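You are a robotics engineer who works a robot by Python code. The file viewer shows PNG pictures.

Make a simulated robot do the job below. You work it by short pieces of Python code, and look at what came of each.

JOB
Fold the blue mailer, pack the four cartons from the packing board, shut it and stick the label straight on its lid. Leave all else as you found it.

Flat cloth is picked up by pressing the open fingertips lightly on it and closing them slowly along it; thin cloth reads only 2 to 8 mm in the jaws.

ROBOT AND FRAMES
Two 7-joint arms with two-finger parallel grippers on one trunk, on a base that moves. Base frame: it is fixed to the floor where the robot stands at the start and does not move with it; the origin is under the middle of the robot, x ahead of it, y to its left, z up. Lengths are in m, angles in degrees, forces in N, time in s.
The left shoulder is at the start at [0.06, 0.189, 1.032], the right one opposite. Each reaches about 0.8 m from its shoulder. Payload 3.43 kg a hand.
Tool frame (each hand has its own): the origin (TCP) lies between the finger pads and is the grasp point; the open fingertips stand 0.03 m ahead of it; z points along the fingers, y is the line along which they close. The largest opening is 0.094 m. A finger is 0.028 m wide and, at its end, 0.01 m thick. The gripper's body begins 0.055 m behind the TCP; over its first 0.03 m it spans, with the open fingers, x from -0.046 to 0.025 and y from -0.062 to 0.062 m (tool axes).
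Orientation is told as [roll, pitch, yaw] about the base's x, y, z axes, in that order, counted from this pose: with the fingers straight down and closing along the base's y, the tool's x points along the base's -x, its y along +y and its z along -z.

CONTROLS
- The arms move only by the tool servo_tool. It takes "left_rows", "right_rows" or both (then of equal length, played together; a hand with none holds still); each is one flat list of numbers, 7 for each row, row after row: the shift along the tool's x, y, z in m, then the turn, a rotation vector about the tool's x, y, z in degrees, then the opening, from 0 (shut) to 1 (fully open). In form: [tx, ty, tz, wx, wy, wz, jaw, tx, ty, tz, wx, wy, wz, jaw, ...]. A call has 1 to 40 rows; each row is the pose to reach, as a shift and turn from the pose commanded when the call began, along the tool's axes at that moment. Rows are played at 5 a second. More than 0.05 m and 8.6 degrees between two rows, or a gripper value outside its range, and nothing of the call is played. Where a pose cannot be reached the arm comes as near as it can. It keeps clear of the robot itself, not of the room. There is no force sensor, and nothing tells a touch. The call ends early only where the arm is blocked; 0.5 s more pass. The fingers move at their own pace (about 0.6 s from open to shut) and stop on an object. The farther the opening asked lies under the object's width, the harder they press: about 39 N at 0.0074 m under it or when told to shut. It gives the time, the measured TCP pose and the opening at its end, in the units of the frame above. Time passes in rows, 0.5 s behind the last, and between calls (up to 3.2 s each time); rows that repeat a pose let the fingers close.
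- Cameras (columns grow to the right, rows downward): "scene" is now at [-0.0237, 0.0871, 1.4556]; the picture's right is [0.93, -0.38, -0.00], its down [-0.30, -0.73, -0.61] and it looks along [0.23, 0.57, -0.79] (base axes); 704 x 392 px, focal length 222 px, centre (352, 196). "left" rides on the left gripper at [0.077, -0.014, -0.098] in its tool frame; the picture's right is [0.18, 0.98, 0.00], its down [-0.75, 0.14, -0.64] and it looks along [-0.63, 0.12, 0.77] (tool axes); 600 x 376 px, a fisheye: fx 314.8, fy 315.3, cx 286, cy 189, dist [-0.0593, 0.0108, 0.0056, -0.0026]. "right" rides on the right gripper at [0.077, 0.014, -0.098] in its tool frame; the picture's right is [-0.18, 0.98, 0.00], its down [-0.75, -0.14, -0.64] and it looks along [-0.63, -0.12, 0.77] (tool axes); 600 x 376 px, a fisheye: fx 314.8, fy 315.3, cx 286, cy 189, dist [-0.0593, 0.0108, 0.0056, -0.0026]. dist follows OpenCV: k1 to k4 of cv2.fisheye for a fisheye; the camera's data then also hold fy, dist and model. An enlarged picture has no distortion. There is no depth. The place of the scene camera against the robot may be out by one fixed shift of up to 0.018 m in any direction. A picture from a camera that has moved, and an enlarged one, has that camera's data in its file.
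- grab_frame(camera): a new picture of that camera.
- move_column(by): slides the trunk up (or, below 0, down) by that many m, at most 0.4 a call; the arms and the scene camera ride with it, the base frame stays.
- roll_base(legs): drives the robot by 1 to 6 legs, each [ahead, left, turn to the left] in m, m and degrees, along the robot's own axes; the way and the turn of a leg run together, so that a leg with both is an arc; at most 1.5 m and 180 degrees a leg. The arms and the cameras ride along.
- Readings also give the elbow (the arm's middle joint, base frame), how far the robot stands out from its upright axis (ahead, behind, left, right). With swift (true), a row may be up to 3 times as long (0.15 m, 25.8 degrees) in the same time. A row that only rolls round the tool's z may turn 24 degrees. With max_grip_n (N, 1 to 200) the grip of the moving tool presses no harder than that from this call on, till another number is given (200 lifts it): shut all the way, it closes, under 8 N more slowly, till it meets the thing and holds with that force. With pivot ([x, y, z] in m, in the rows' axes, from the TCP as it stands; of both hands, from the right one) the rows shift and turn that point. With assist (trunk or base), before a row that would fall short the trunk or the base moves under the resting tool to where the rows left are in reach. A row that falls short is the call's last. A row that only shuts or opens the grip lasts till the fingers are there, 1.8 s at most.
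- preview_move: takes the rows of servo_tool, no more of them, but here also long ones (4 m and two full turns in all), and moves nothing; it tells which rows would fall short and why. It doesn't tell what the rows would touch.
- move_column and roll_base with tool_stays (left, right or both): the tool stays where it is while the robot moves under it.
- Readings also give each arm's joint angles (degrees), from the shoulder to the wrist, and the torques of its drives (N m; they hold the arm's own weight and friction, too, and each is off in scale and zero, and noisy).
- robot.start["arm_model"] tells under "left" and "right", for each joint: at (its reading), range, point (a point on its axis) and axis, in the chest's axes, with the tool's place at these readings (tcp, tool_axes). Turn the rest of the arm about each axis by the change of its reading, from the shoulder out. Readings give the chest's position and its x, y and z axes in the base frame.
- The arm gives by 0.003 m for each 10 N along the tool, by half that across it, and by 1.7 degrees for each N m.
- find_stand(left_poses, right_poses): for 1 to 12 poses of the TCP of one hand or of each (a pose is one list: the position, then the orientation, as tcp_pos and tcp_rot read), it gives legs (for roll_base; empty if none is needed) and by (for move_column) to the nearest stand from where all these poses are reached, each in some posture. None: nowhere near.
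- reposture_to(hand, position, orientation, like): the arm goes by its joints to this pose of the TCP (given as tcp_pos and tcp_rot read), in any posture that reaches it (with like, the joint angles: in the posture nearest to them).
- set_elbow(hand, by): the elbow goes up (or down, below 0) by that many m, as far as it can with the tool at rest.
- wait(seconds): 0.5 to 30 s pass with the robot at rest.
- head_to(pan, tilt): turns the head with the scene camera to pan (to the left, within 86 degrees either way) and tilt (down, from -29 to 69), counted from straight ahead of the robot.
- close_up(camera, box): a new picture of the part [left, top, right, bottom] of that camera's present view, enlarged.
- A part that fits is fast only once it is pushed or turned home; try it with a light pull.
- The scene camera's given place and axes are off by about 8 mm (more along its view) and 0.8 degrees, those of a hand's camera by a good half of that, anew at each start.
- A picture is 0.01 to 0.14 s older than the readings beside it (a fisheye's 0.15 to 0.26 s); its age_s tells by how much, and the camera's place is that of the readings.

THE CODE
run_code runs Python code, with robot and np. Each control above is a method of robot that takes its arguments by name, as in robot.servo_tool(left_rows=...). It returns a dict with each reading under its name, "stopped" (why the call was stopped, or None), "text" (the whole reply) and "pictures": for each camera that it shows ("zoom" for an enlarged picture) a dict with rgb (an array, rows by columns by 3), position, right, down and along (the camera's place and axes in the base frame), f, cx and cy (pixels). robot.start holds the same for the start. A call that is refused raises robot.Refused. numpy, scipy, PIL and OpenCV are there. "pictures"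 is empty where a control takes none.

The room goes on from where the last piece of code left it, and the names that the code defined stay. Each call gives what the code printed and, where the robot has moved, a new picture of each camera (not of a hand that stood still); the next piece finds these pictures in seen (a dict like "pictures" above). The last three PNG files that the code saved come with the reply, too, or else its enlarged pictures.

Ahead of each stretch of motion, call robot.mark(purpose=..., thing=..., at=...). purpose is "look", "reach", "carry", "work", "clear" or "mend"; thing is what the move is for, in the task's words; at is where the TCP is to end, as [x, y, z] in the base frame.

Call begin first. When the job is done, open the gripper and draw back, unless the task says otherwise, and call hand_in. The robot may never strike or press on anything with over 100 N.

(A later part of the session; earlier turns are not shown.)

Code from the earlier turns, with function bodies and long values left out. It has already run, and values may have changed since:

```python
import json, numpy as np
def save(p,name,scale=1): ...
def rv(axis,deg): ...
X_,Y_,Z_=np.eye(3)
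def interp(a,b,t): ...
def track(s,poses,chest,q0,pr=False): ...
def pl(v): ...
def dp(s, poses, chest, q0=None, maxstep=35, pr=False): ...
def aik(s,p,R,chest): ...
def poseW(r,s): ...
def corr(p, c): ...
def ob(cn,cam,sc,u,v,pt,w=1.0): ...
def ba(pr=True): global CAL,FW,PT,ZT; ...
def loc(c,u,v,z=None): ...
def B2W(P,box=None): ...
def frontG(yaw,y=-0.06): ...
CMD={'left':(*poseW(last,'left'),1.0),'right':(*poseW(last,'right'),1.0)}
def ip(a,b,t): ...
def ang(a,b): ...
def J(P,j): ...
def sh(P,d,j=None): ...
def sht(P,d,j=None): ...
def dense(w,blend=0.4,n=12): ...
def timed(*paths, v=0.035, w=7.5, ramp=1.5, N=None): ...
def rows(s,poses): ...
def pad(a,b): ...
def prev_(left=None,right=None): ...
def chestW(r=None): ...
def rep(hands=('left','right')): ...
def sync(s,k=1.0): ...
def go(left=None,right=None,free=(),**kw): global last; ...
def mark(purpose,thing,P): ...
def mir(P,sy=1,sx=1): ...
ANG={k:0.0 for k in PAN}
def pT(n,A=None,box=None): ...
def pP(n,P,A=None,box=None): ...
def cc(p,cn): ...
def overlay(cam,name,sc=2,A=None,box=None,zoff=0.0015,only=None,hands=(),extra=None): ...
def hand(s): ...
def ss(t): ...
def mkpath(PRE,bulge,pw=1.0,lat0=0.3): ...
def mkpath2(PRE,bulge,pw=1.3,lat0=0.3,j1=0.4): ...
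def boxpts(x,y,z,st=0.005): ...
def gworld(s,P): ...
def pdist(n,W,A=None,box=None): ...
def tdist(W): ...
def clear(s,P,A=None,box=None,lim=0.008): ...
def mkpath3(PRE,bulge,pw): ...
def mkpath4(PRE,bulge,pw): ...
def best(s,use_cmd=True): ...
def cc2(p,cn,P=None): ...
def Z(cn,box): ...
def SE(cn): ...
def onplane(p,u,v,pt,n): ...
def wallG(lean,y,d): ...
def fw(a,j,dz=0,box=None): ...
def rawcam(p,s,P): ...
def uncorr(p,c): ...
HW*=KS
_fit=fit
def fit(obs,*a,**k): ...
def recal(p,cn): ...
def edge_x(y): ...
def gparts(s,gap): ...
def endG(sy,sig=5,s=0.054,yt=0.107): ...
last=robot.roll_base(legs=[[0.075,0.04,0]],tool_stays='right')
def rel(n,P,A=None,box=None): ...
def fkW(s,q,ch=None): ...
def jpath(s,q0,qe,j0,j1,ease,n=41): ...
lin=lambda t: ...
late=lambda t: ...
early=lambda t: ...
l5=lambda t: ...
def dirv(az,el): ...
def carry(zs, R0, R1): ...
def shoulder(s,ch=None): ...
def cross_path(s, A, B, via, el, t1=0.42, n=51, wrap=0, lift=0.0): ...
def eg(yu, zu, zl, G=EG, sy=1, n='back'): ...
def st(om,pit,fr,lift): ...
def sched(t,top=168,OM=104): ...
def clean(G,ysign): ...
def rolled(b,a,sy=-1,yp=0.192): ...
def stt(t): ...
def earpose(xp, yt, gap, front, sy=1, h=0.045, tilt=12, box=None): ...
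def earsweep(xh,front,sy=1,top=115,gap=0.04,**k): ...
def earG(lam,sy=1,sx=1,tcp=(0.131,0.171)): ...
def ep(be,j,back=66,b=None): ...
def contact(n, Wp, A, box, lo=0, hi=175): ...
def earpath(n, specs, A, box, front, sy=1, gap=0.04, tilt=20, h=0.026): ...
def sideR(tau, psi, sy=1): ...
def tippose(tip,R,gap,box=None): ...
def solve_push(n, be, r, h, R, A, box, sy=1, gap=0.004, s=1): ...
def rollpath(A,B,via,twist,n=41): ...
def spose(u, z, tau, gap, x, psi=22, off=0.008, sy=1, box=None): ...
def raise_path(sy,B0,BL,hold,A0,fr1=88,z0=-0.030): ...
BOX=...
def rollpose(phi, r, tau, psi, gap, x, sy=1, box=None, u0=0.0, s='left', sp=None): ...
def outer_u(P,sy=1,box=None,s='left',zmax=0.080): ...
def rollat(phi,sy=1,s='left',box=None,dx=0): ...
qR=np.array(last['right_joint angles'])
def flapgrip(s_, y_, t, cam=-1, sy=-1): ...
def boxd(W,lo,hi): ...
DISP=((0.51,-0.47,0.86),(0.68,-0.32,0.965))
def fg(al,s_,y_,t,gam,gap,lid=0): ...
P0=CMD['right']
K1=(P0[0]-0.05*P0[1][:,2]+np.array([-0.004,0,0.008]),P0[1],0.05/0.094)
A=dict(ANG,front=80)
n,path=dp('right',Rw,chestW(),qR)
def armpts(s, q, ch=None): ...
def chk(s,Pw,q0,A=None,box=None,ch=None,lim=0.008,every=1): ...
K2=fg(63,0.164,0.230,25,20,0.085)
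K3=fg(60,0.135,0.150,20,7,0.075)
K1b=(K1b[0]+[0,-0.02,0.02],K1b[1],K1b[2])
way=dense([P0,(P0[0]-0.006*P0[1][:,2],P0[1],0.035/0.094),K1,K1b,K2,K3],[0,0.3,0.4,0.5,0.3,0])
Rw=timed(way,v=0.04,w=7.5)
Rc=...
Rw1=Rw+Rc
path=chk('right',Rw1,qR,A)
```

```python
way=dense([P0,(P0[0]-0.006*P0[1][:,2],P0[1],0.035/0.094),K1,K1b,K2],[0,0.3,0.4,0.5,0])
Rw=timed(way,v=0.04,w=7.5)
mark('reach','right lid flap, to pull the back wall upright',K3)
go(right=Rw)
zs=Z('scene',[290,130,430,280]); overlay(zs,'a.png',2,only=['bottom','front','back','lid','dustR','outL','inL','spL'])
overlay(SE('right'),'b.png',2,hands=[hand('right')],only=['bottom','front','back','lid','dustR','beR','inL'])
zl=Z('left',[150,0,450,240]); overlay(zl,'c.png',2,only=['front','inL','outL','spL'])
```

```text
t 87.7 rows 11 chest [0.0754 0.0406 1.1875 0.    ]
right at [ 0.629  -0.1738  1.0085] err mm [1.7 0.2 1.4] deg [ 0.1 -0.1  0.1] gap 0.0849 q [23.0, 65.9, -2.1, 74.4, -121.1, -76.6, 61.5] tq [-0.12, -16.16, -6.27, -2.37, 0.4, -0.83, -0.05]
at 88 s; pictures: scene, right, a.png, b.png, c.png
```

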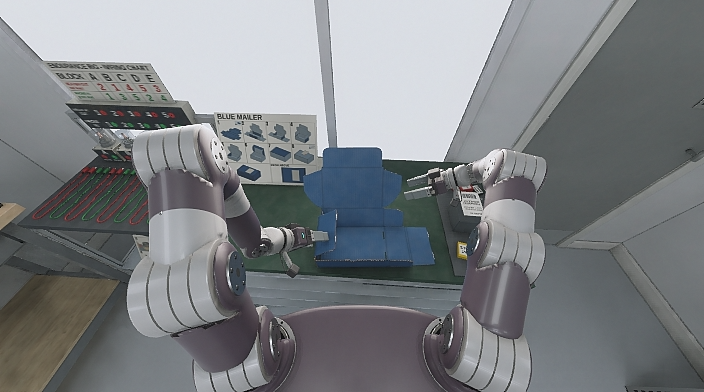

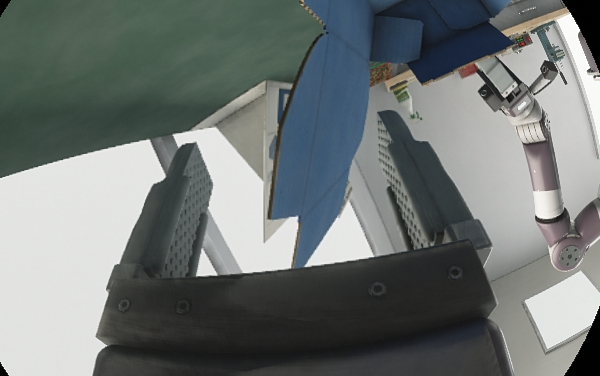

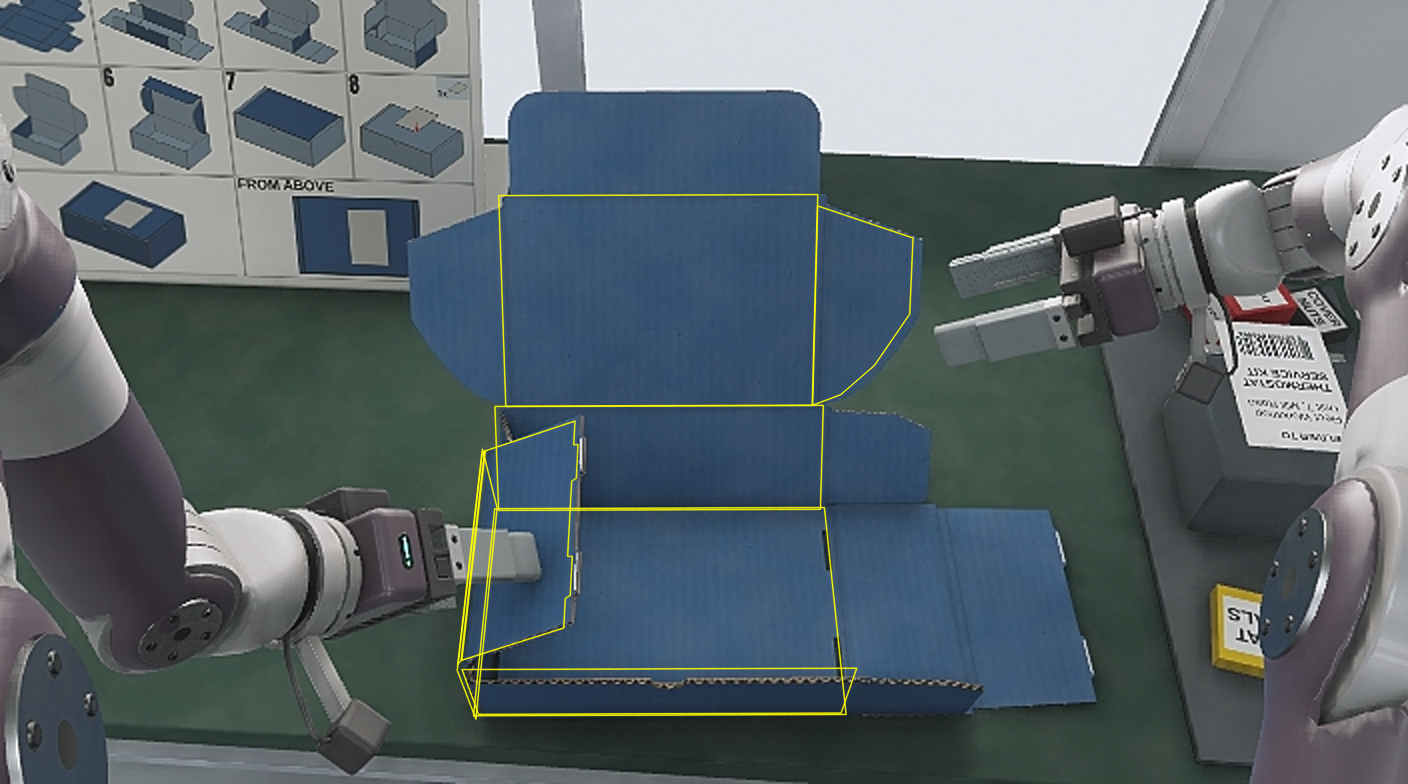

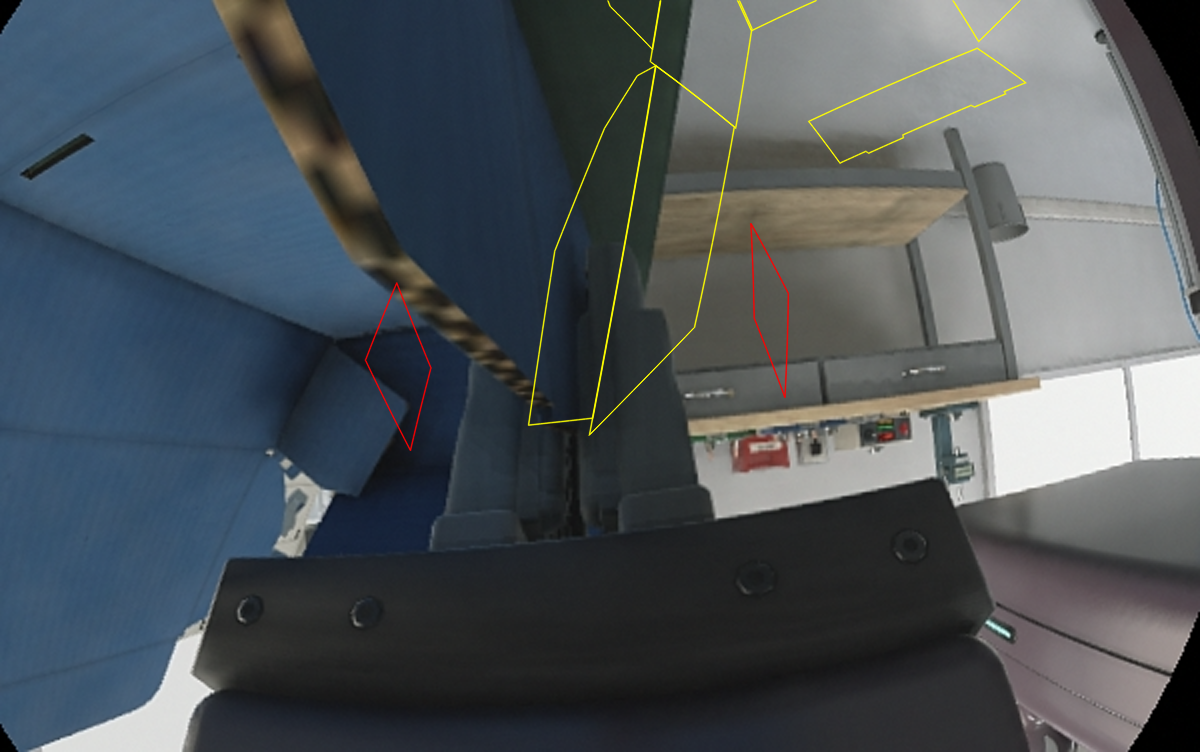

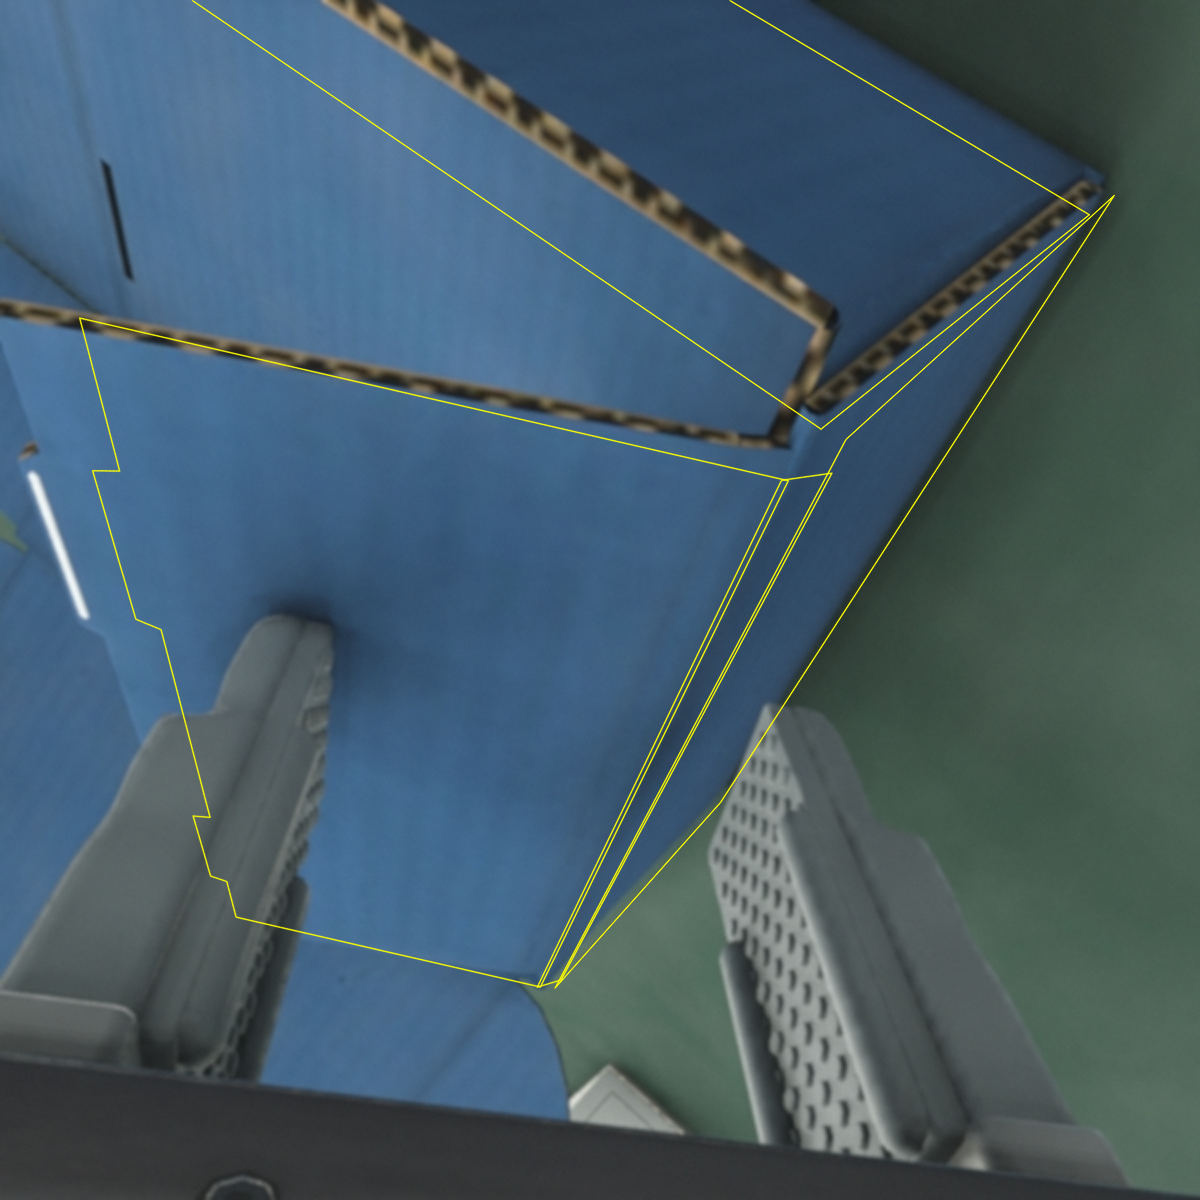

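```python
zr=Z('right',[220,0,520,280]); save(zr,'a.png',2)
obs=[(zs,2,825,504,'bottom',(0.0788,-0.1228)),(zs,2,1049,510,'inR',(0.0736,-0.2828)),(zs,2,1097,701,'inR',(-0.0736,-0.2828)),
(zs,2,921,238,'dustR',(0.2813,-0.1799)),(zs,2,408,240,'dustL',(0.2813,0.1799)),(zs,2,823,194,'lid',(0.3121,-0.1118)),(zs,2,502,194,'lid',(0.3121,0.1118)),
(zs,2,467,679,'front',(-0.1571,0.1198,0)),(zs,2,931,430,'beR',(0.1392,-0.1938)),(zs,2,981,689,'feR',(-0.1392,-0.1938,0)),(zl,2,830,312,'front',(-0.1571,0.1198,0)),(zl,2,1095,182,'bottom',(-0.0788,0.1228,0))]
b,A=_fit(obs,['back','front'],'xyw',setit=True)
overlay(zr,'b.png',2,hands=[hand('right')],only=['bottom','front','back','lid','dustR','beR','inL','beL','tuck'])
```

```text
box [0.4751 0.0512 0.861 ] rpy [0.  0.  0.2] {'back': np.float64(53.5), 'front': np.float64(82.3)} res mm [3.7 2.3 2.7 0.8 0.4 1.1 1.3 2.5 1.2 0.9 1.1 2.5]
at 88 s; pictures: a.png, b.png
```

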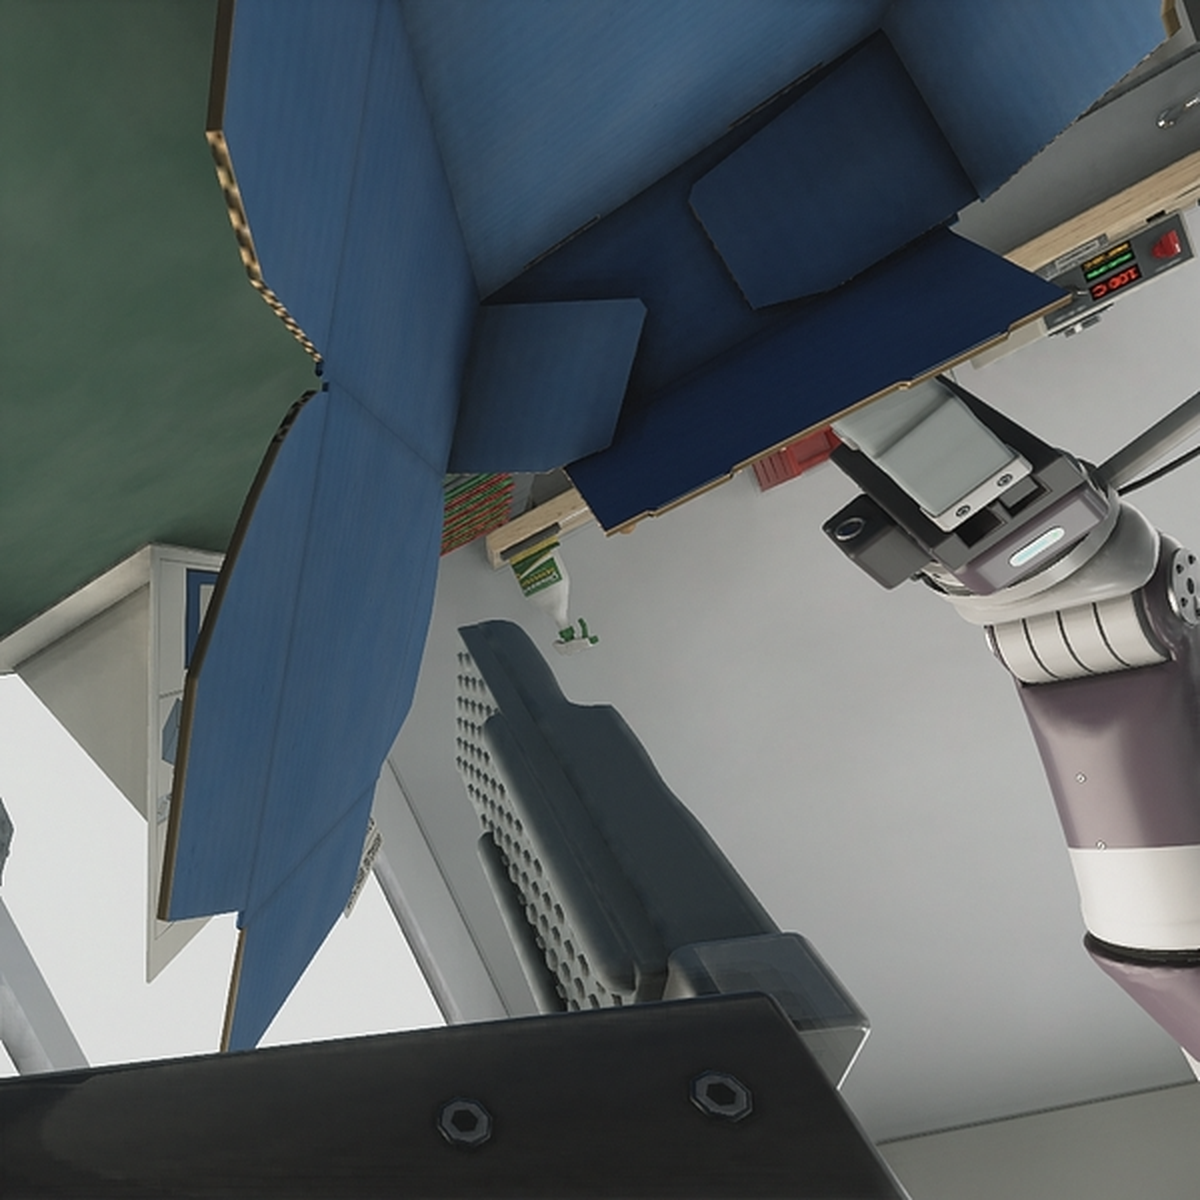

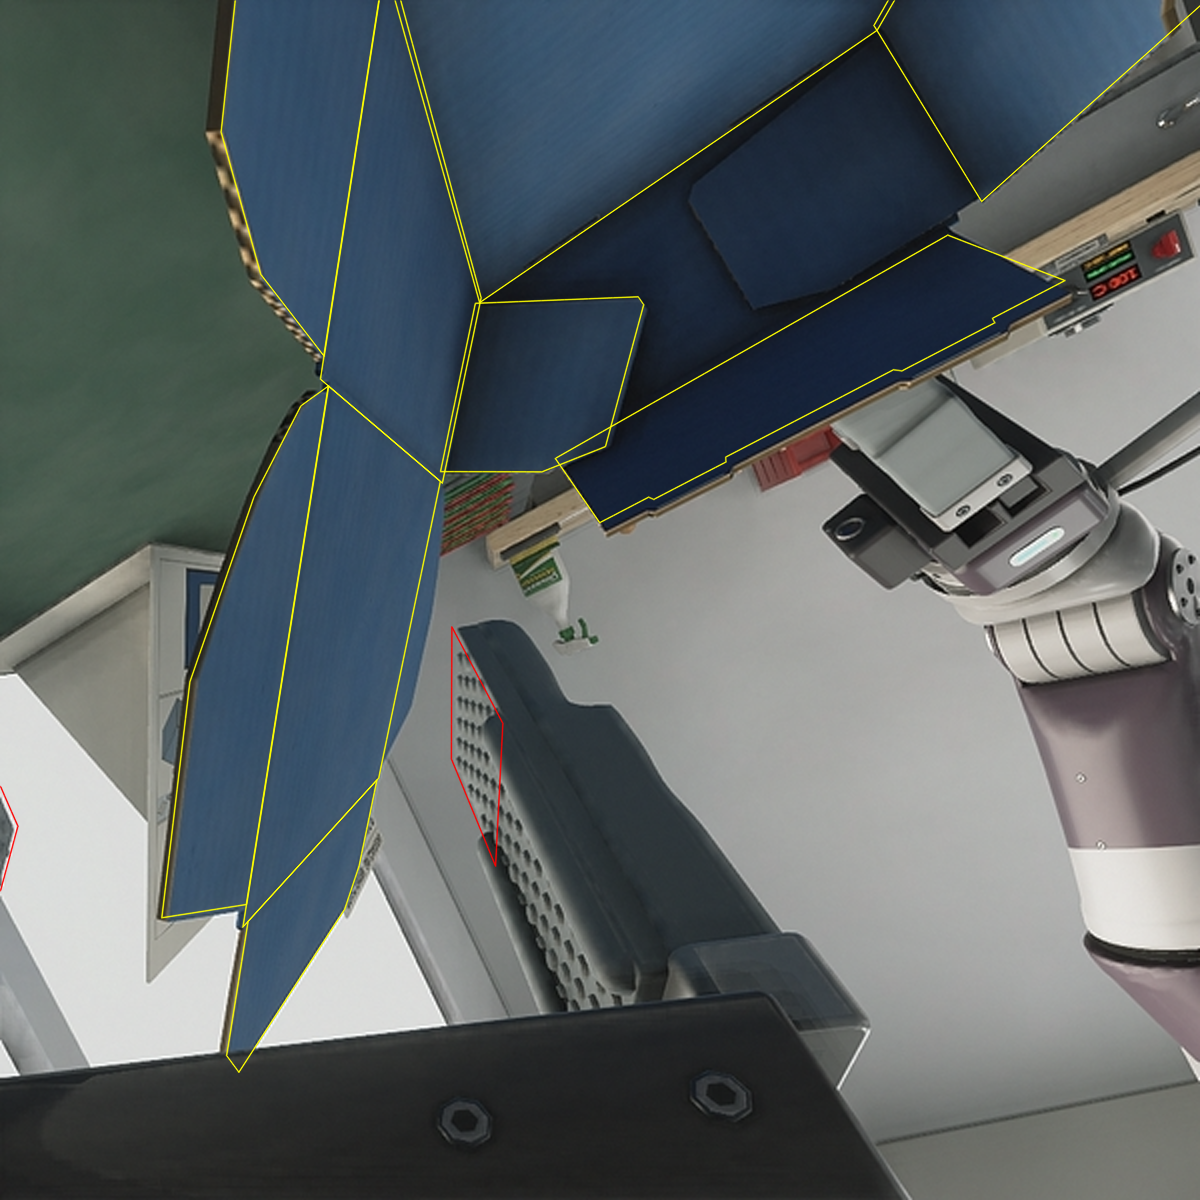

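```python
sync('right',0.5); qR=np.array(last['right_joint angles'])
K3=fg(60,0.135,0.149,20,5,0.07)
Rw=timed(dense([CMD['right'],K3],0),v=0.035,w=7)
Rc=[fg(60.3,0.135,0.148,20,2,0.035),fg(60.6,0.135,0.148,20,0,0.0),fg(61,0.135,0.148,20,0,0.0)]
Ra=timed([fg(a,0.135,0.148,20,0,0.0,lid=5*((a-61)/26)) for a in np.linspace(61,86.5,14)],v=0.02,w=5.5)
Rw1=Rw+Rc+Ra
path=chk('right',Rw1,qR,ANG,every=3); r=prev_(right=Rw1)
if 'every row' in r['text']:
    mark('work','back wall of the mailer',Ra[-1])
    go(right=Rw1)
    ANG.update(back=86.5,lid=5,beL=90)
    zs=Z('scene',[290,110,430,280]); overlay(zs,'a.png',2,only=['bottom','front','back','lid','dustR','outL','inL','spL','inR'])
    zr=Z('right',[220,0,520,280]); overlay(zr,'b.png',2,only=['bottom','front','back','inL','beL','feL'])
```

```text
reach 15 of 15
0 [ 0.627 -0.164  1.004] 0.88 [  22.   65.    2.   70. -121.  -78.   63.]  disp 0.018
3 [ 0.622 -0.097  0.978] 0.74 [  16.   73.   10.   52. -119.  -90.   70.]  disp 0.039
6 [ 0.62  -0.096  0.979] 0.0 [  15.   76.   12.   44. -120.  -96.   73.] f-/lid:7.3 f-/dustR:-1.5 disp 0.033
9 [ 0.599 -0.096  0.988] 0.0 [  16.   60.   33.   43. -119.  -91.   59.]  disp 0.050
12 [ 0.571 -0.096  0.995] 0.0 [  18.   46.   47.   49. -117.  -86.   41.]  disp 0.066
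14 [ 0.558 -0.097  0.996] 0.0 [  18.   40.   54.   50. -116.  -84.   33.]  disp 0.069
preview: every row is in reach
t 91.0 rows 15 chest [0.0753 0.0399 1.1878 0.    ]
right at [ 0.5588 -0.0947  0.9964] err mm [0.9 1.8 0.6] deg [-0.1 -0.   0.2] gap 0.0063 q [18.4, 59.7, 8.0, 86.8, -114.9, -79.5, 23.0] tq [0.43, -12.5, -4.92, -1.58, -0.13, -0.32, -0.05]
at 91 s; pictures: scene, right, a.png, b.png
```

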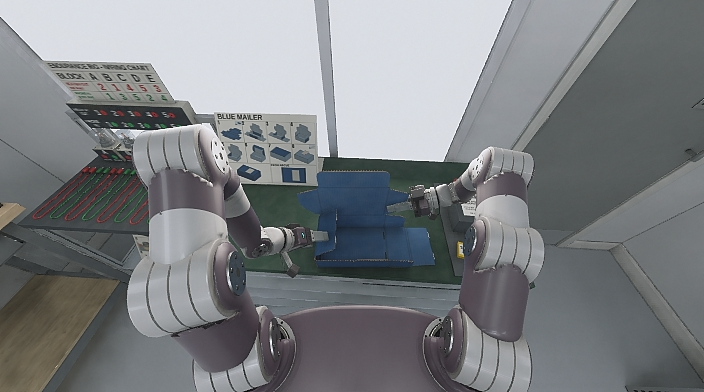

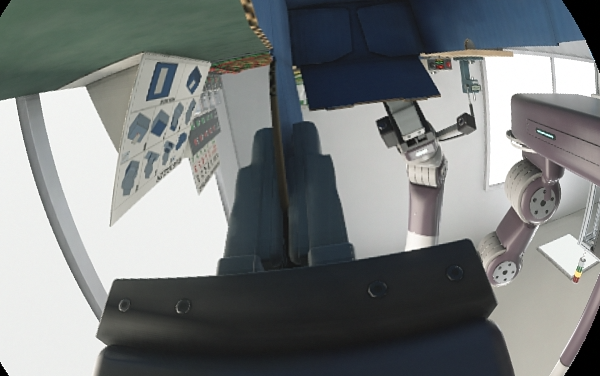

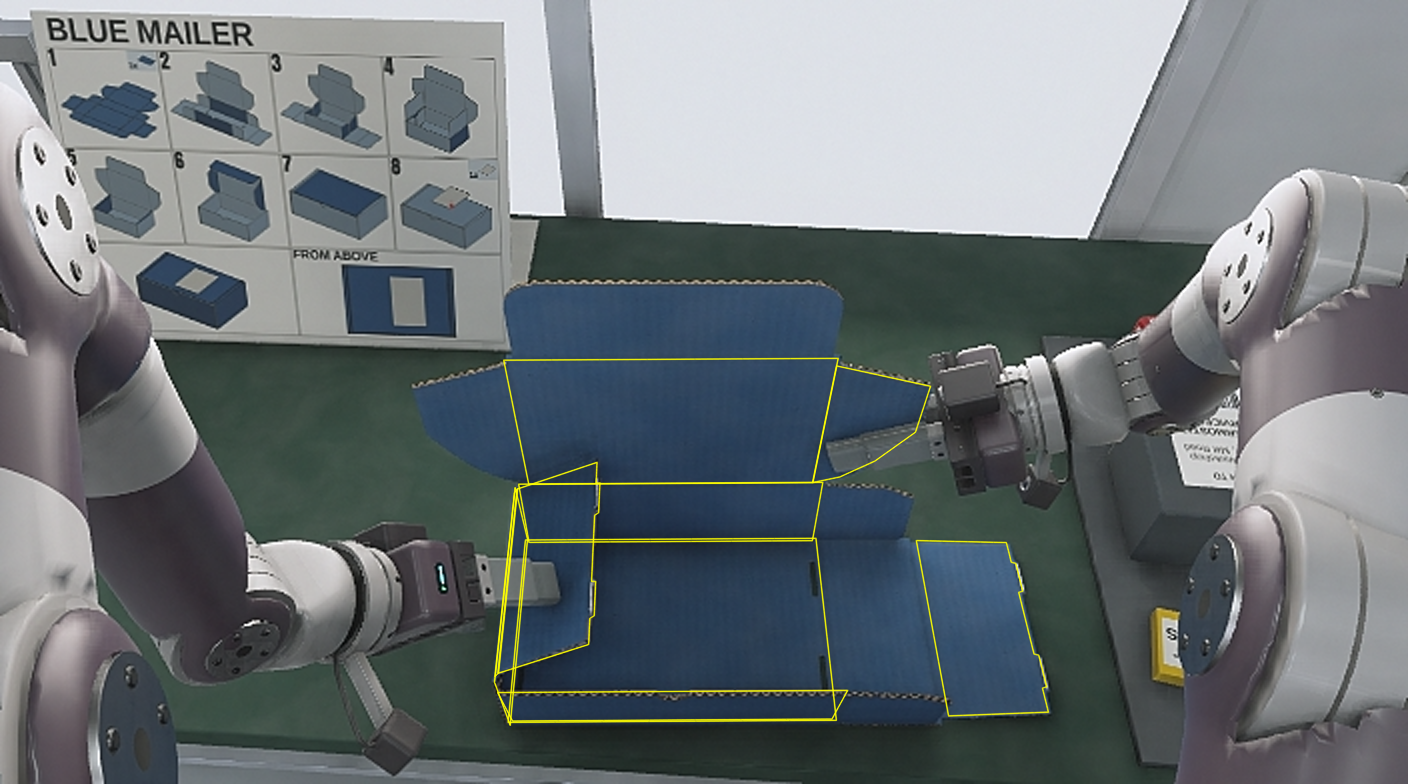

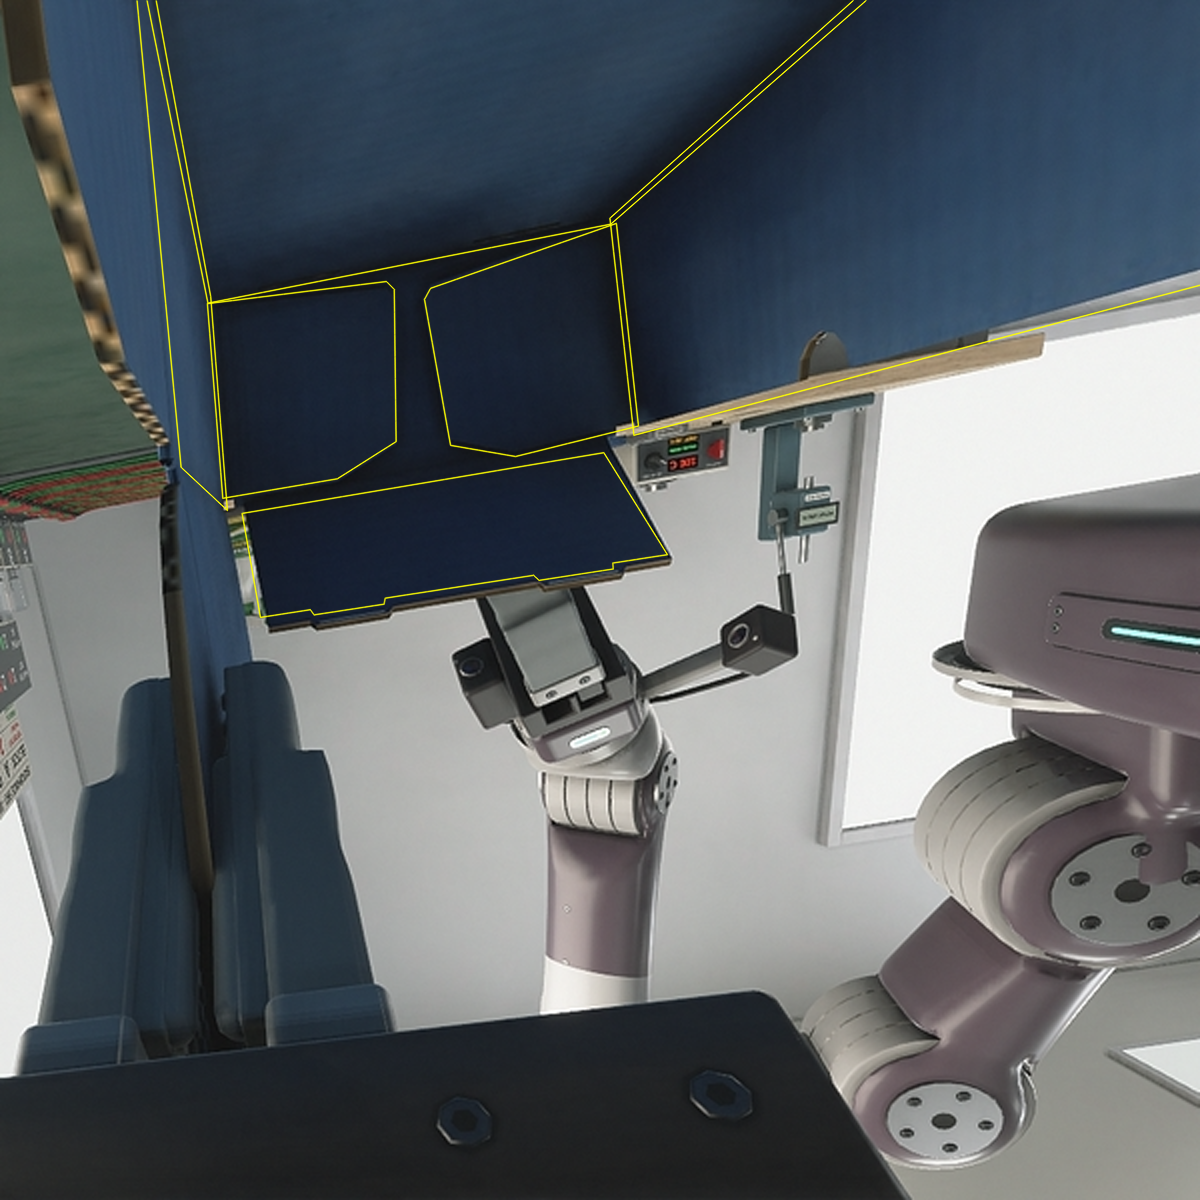

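```python
sync('left',0.0)
Lw=timed([CMD['left']]+[rollat(p) for p in np.linspace(66,150,22)],v=0.009,w=4.5)
qL=np.array(last['left_joint angles'])
path=chk('left',Lw,qL,dict(ANG,spL=75,inL=75),every=3); r=prev_(left=Lw)
if 'every row' in r['text']:
    mark('work','left inner wall of the mailer',rollat(180))
    go(left=Lw); print(last['text'][:300])
    ANG.update(spL=75,inL=75,outL=90)
    zs=Z('scene',[290,170,400,280]); overlay(zs,'a.png',2,only=['bottom','front','back','outL','inL','spL'])
    zr=Z('right',[260,0,440,120]); save(zr,'b.png',2)
    zl=Z('left',[170,0,430,260]); save(zl,'c.png',2)
```

```text
reach 10 of 10
0 [0.438 0.177 0.977] 0.64 [ 14.  24.  29. 131. -63. -43.  55.] f+/outL:6.0 disp 0.451
3 [0.44  0.162 0.963] 0.65 [  3.  23.  29. 132. -42. -37.  43.] f+/feL:4.0 f+/outL:-0.0 f+/spL:7.3 disp 0.437
6 [0.442 0.157 0.945] 0.56 [ -8.  23.  30. 130. -15. -31.  26.] f+/feL:3.2 f+/outL:-0.6 f+/spL:5.6 disp 0.439
9 [0.443 0.159 0.928] 0.37 [-15.  23.  35. 125.   7. -28.   9.] f+/feL:2.8 f+/outL:-0.8 f+/spL:0.8 f+/inL:7.1 f-/inL:-0.1 disp 0.437
preview: every row is in reach
t 93.4 rows 10 chest [0.0746 0.0408 1.1864 0.    ]
left at [0.4417 0.1561 0.9281] err mm [-0.8 -3.4  0.3] deg [-0.1 -0.1 -0.3] gap 0.0346 q [-15.5, 14.4, 47.4, 117.9, 8.7, -24.0, 7.5] tq [0.23, -7.58, -5.52, -1.13, 0.02, -0.22, -0.09]
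time: 93.4
left_tcp_pos: [0.2127, 0.8318, 0.9281]
left_tcp_rot: [-3.4, -24.1, 28.0]
left_finger_gap: 0.0346
left_joint angles: [-15.5, 14.4, 47.4, 117.9, 8.7, -24.0, 7.5]
left_joint torques: [0.23, -7.58, -5.52, -1.13, 0.02, -0.22, -0.09]
left_elbow: [0.0967, 0.7958, 1.3884]
right_tcp_pos: [0.43, 0.
at 93 s; pictures: scene, left, a.png, b.png, c.png
```

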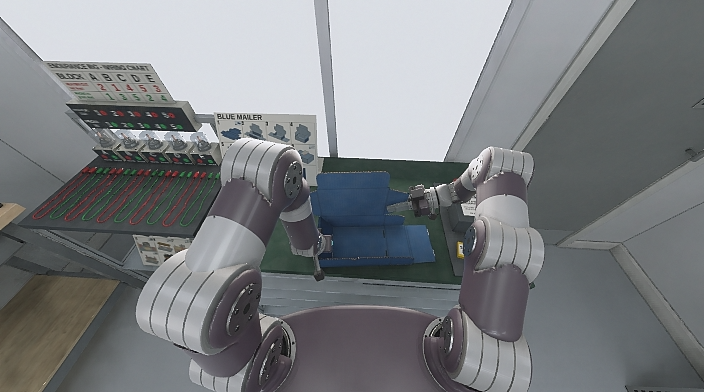

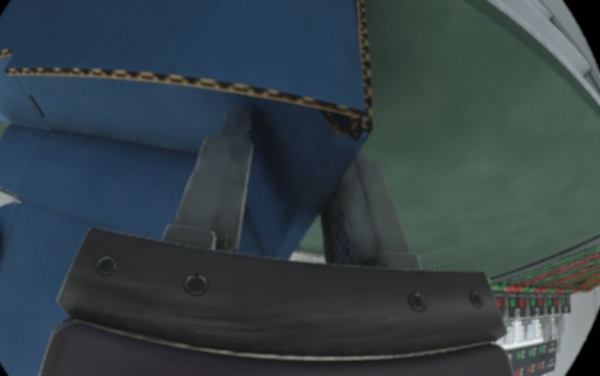

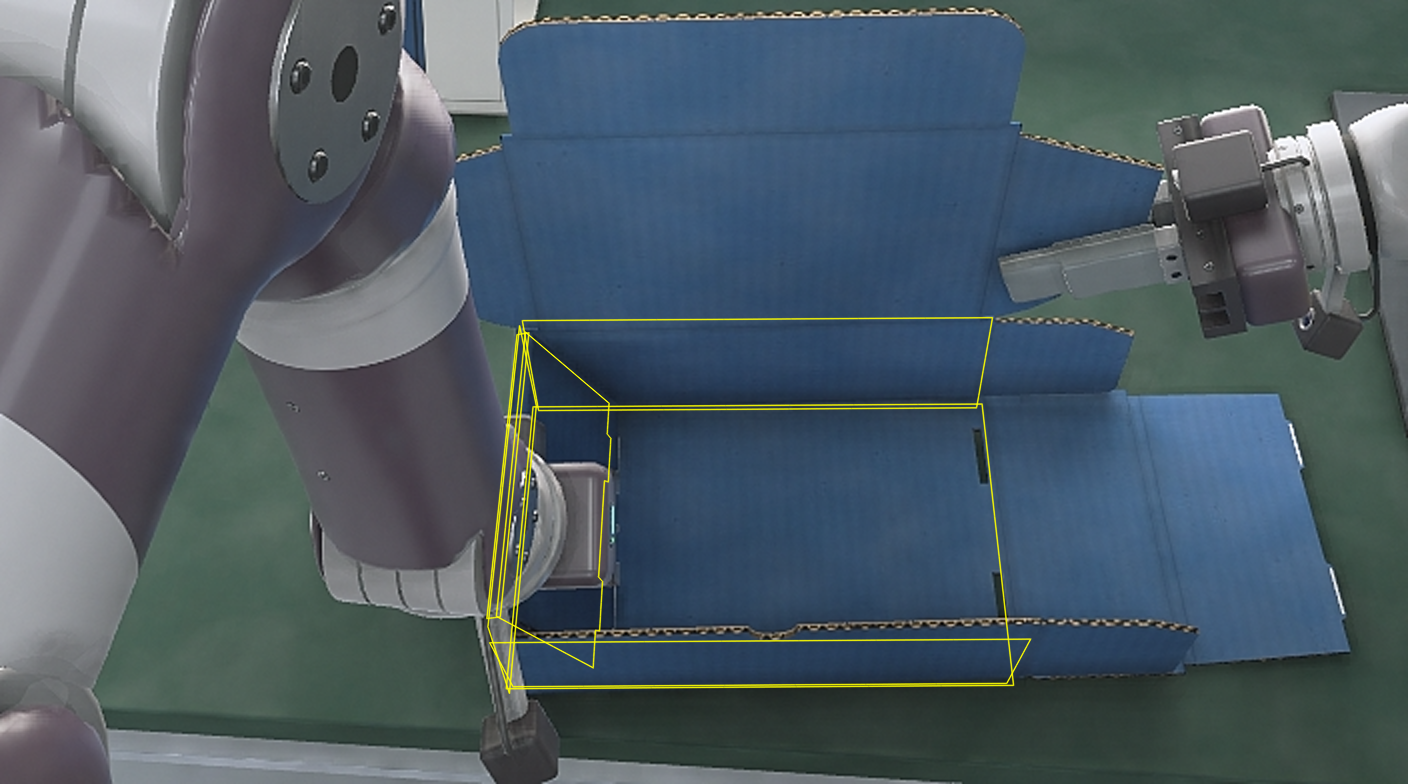

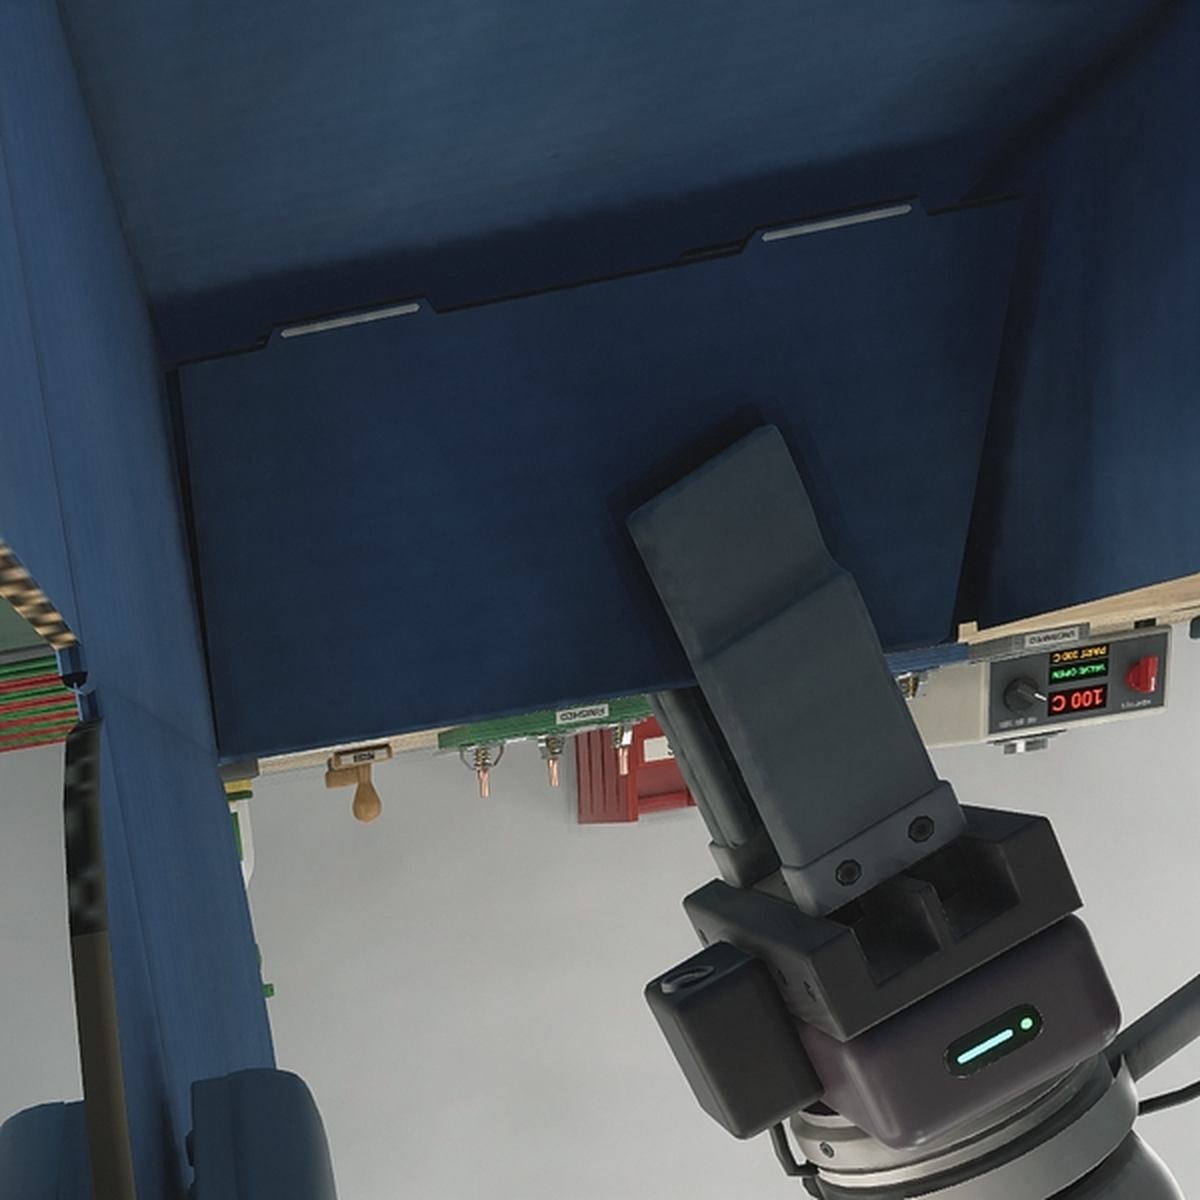

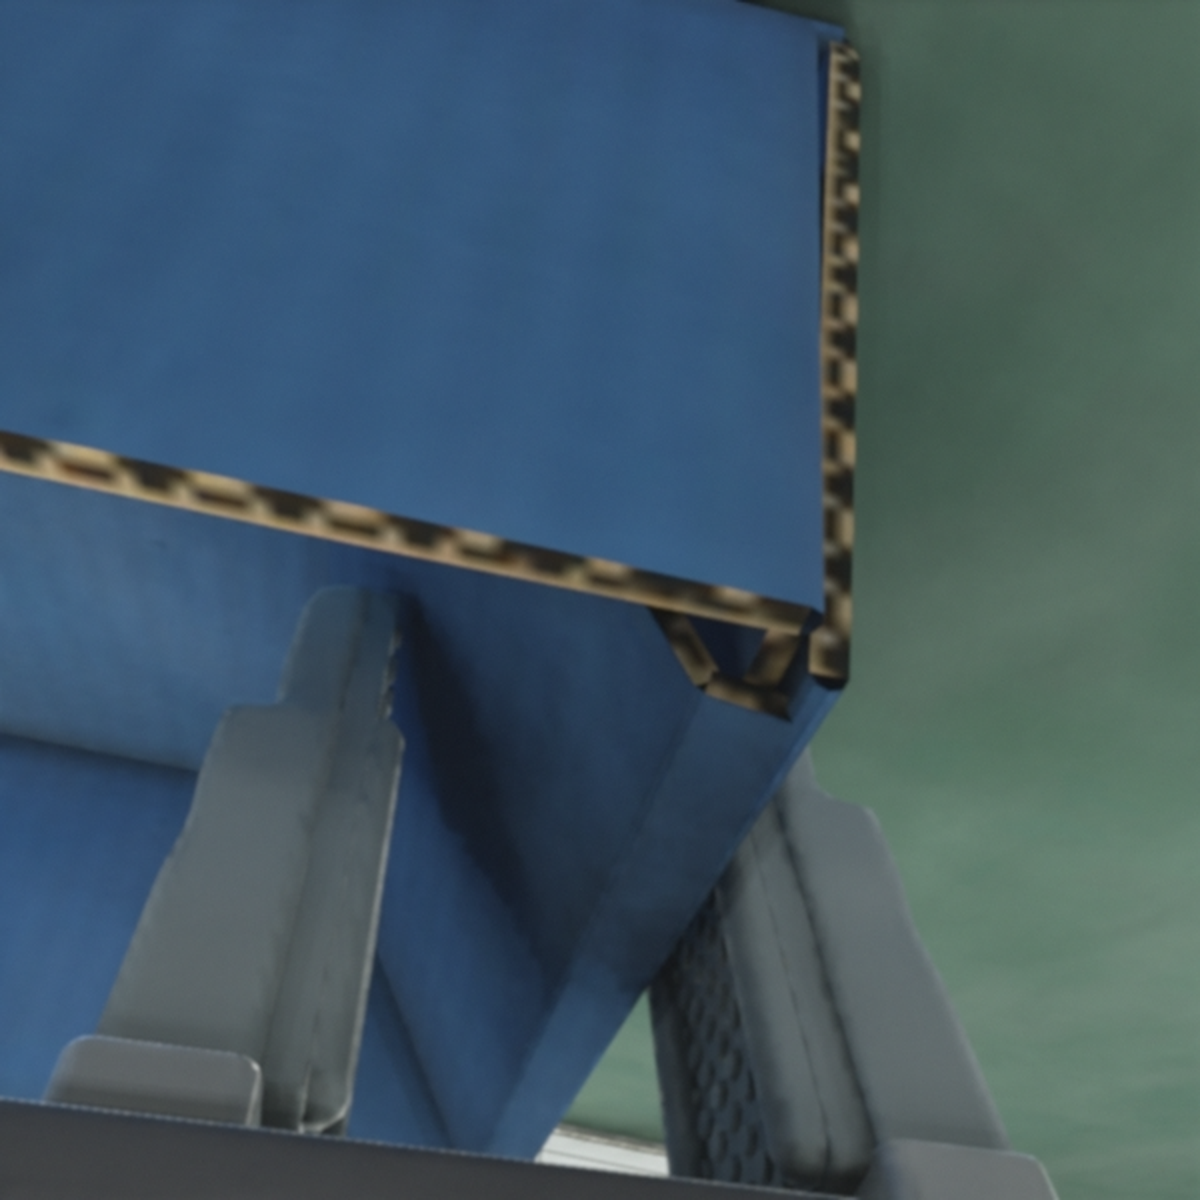

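```python
obs=[(zs,2,1279,394,'inR',(0.0736,-0.2828)),(zs,2,1349,653,'inR',(-0.0736,-0.2828)),(zs,2,1126,391,'outR',(0.0805,-0.2008)),(zs,2,1196,631,'feR',(-0.1392,-0.1938,0)),(zs,2,1133,332,'beR',(0.1392,-0.1938,0)),
(zl,2,845,45,'outL',(-0.0805,0.124,0)),(zl,2,828,675,'outL',(-0.0805,0.2008,0)),(zl,2,808,620,'front',(-0.1571,0.1198,0)),(zl,2,706,682,'spL',(-0.076,0.2072,0)),
(zr,2,180,366,'inL',(0.0736,0.2828,0)),(zr,2,1024,195,'inL',(-0.0736,0.2828,0)),(zr,2,220,762,'inL',(0.076,0.2072,0))]
b,A=_fit(obs,['back','front','outL','spL','inL'],'xyw',setit=True,pri=60)
overlay(zl,'a.png',2,only=['front','outL','spL','inL','feL'],zoff=0,hands=[hand('left')])
```

```text
box [0.4766 0.047  0.861 ] rpy [0.  0.  1.8] {'back': np.float64(89.9), 'front': np.float64(84.4), 'outL': np.float64(89.9), 'spL': np.float64(86.5), 'inL': np.float64(65.2)} res mm [1.8 0.4 1.1 1.4 0.1 1.6 1.9 0.7 3.2 0.9 1.  2. ]
at 93 s; pictures: a.png
```

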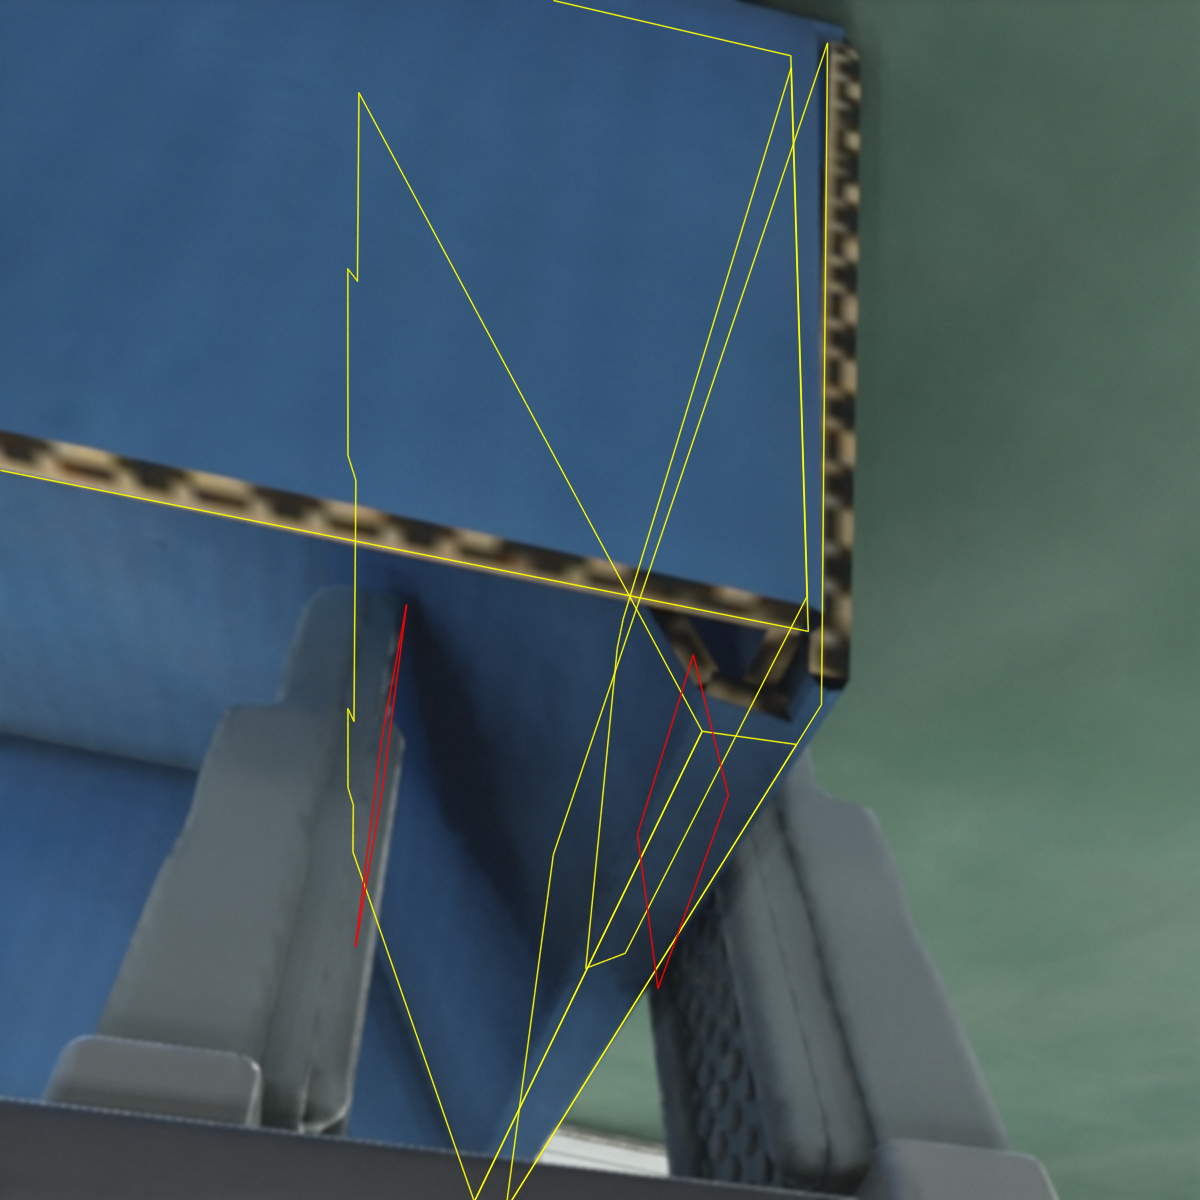

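```python
sync('left',0.7)
def clampP(ztip,gap,x=-0.02,psi=24,sy=1,box=None,dy=0.0):
    return tippose([x,sy*(HW-0.0033+dy),ztip],sideR(0,psi,sy),gap,box)
print(B2W([0,0,0]), (CMD['left'][0]-BOX[0])@BOX[1], (rollat(160)[0]-BOX[0])@BOX[1], (clampP(0.03,0.02)[0]-BOX[0])@BOX[1])
Lw=[rollat(157),clampP(0.031,0.023,dy=-0.0055),clampP(0.030,0.015,dy=-0.002),clampP(0.030,0.008),clampP(0.030,0.0),clampP(0.0285,0.0),clampP(0.0265,0.0),clampP(0.0265,0.0)]
for P in Lw: print((P[0]-BOX[0])@BOX[1],P[2],outer_u(P))
r=prev_(left=Lw)
if 'every row' in r['text']:
    go(left=Lw); print(last['text'][-900:])
    ANG.update(spL=90,inL=90)
    zr=Z('right',[260,0,440,120]); save(zr,'b.png',2)
    zl=Z('left',[170,0,430,260]); save(zl,'c.png',2)
```

```text
[0.4766 0.047  0.861 ] [-0.0313  0.1111  0.067 ] [-0.0322  0.1107  0.0615] [-0.0322  0.1195  0.0574]
[-0.0322  0.1103  0.0631] 0.31524822695035465 (np.float64(0.00037936055381342765), np.float64(0.02927701408980021))
[-0.0322  0.114   0.0584] 0.24468085106382978 (np.float64(0.0015144927536231074), np.float64(0.0253056869969388))
[-0.0322  0.1175  0.0574] 0.15957446808510636 (np.float64(0.0009999999999999382), np.float64(0.0243056869969388))
[-0.0322  0.1195  0.0574] 0.0851063829787234 (np.float64(-0.0007400000000000811), np.float64(0.0243056869969388))
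[-0.0322  0.1195  0.0574] 0.0 (np.float64(-0.00450000000000008), np.float64(0.0243056869969388))
[-0.0322  0.1195  0.0559] 0.0 (np.float64(-0.00450000000000008), np.float64(0.022805686996938853))
[-0.0322  0.1195  0.0539] 0.0 (np.float64(-0.00450000000000008), np.float64(0.02080568699693885))
[-0.0322  0.1195  0.0539] 0.0 (np.float64(-0.00450000000000008), np.float64(0.02080568699693885))
preview: every row is in reach
t 95.1 rows 8 chest [0.0716 0.0378 1.188  0.    ]
left at [0.441  0.1605 0.9266] err mm [ 0.2 -5.  11.7] deg [-2.1 -0.3 -0.3] gap 0.0203 q [-15.1, 17.6, 44.1, 119.7, 10.8, -25.8, 6.4] tq [2.25, 1.0, 2.69, 2.44, 0.8, 1.87, -0.5]
time: 95.1
left_tcp_pos: [0.2101, 0.8354, 0.9266]
left_tcp_rot: [-2.3, -24.2, 29.1]
left_finger_gap: 0.0203
left_joint angles: [-15.1, 17.6, 44.1, 119.7, 10.8, -25.8, 6.4]
left_joint torques: [2.25, 1.0, 2.69, 2.44, 0.8, 1.87, -0.5]
left_elbow: [0.1018, 0.7976, 1.385]
right_tcp_pos: [0.4304, 0.658, 0.9962]
right_tcp_rot: [-5.0, -69.9, 121.7]
right_finger_gap: 0.0063
right_joint angles: [18.3, 58.5, 10.6, 85.1, -114.7, -79.4, 23.1]
right_joint torques: [0.05, -12.68, -4.67, -1.03, -0.28, -0.87, 0.0]
right_elbow: [0.3663, 0.4657, 1.297]
left joints allow a turn about the tool's z of: [170.0, -220.0]
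trunk travel left (down, up): [-0.757, 0.233]
robot x, y, heading: [-0.0672, 0.563, 26.7]
stands out: [0.531, 0.256, 0.267, 0.38]
chest position: [-0.0648, 0.5599, 1.188]
chest axes: [[0.8932, 0.4496, 0.0006], [-0.4496, 0.8932, 0.0021], [0.0004, -0.0022, 1.0]]
head pan, tilt: [0.0, 50.0]
at 95 s; pictures: scene, left, b.png, c.png
```

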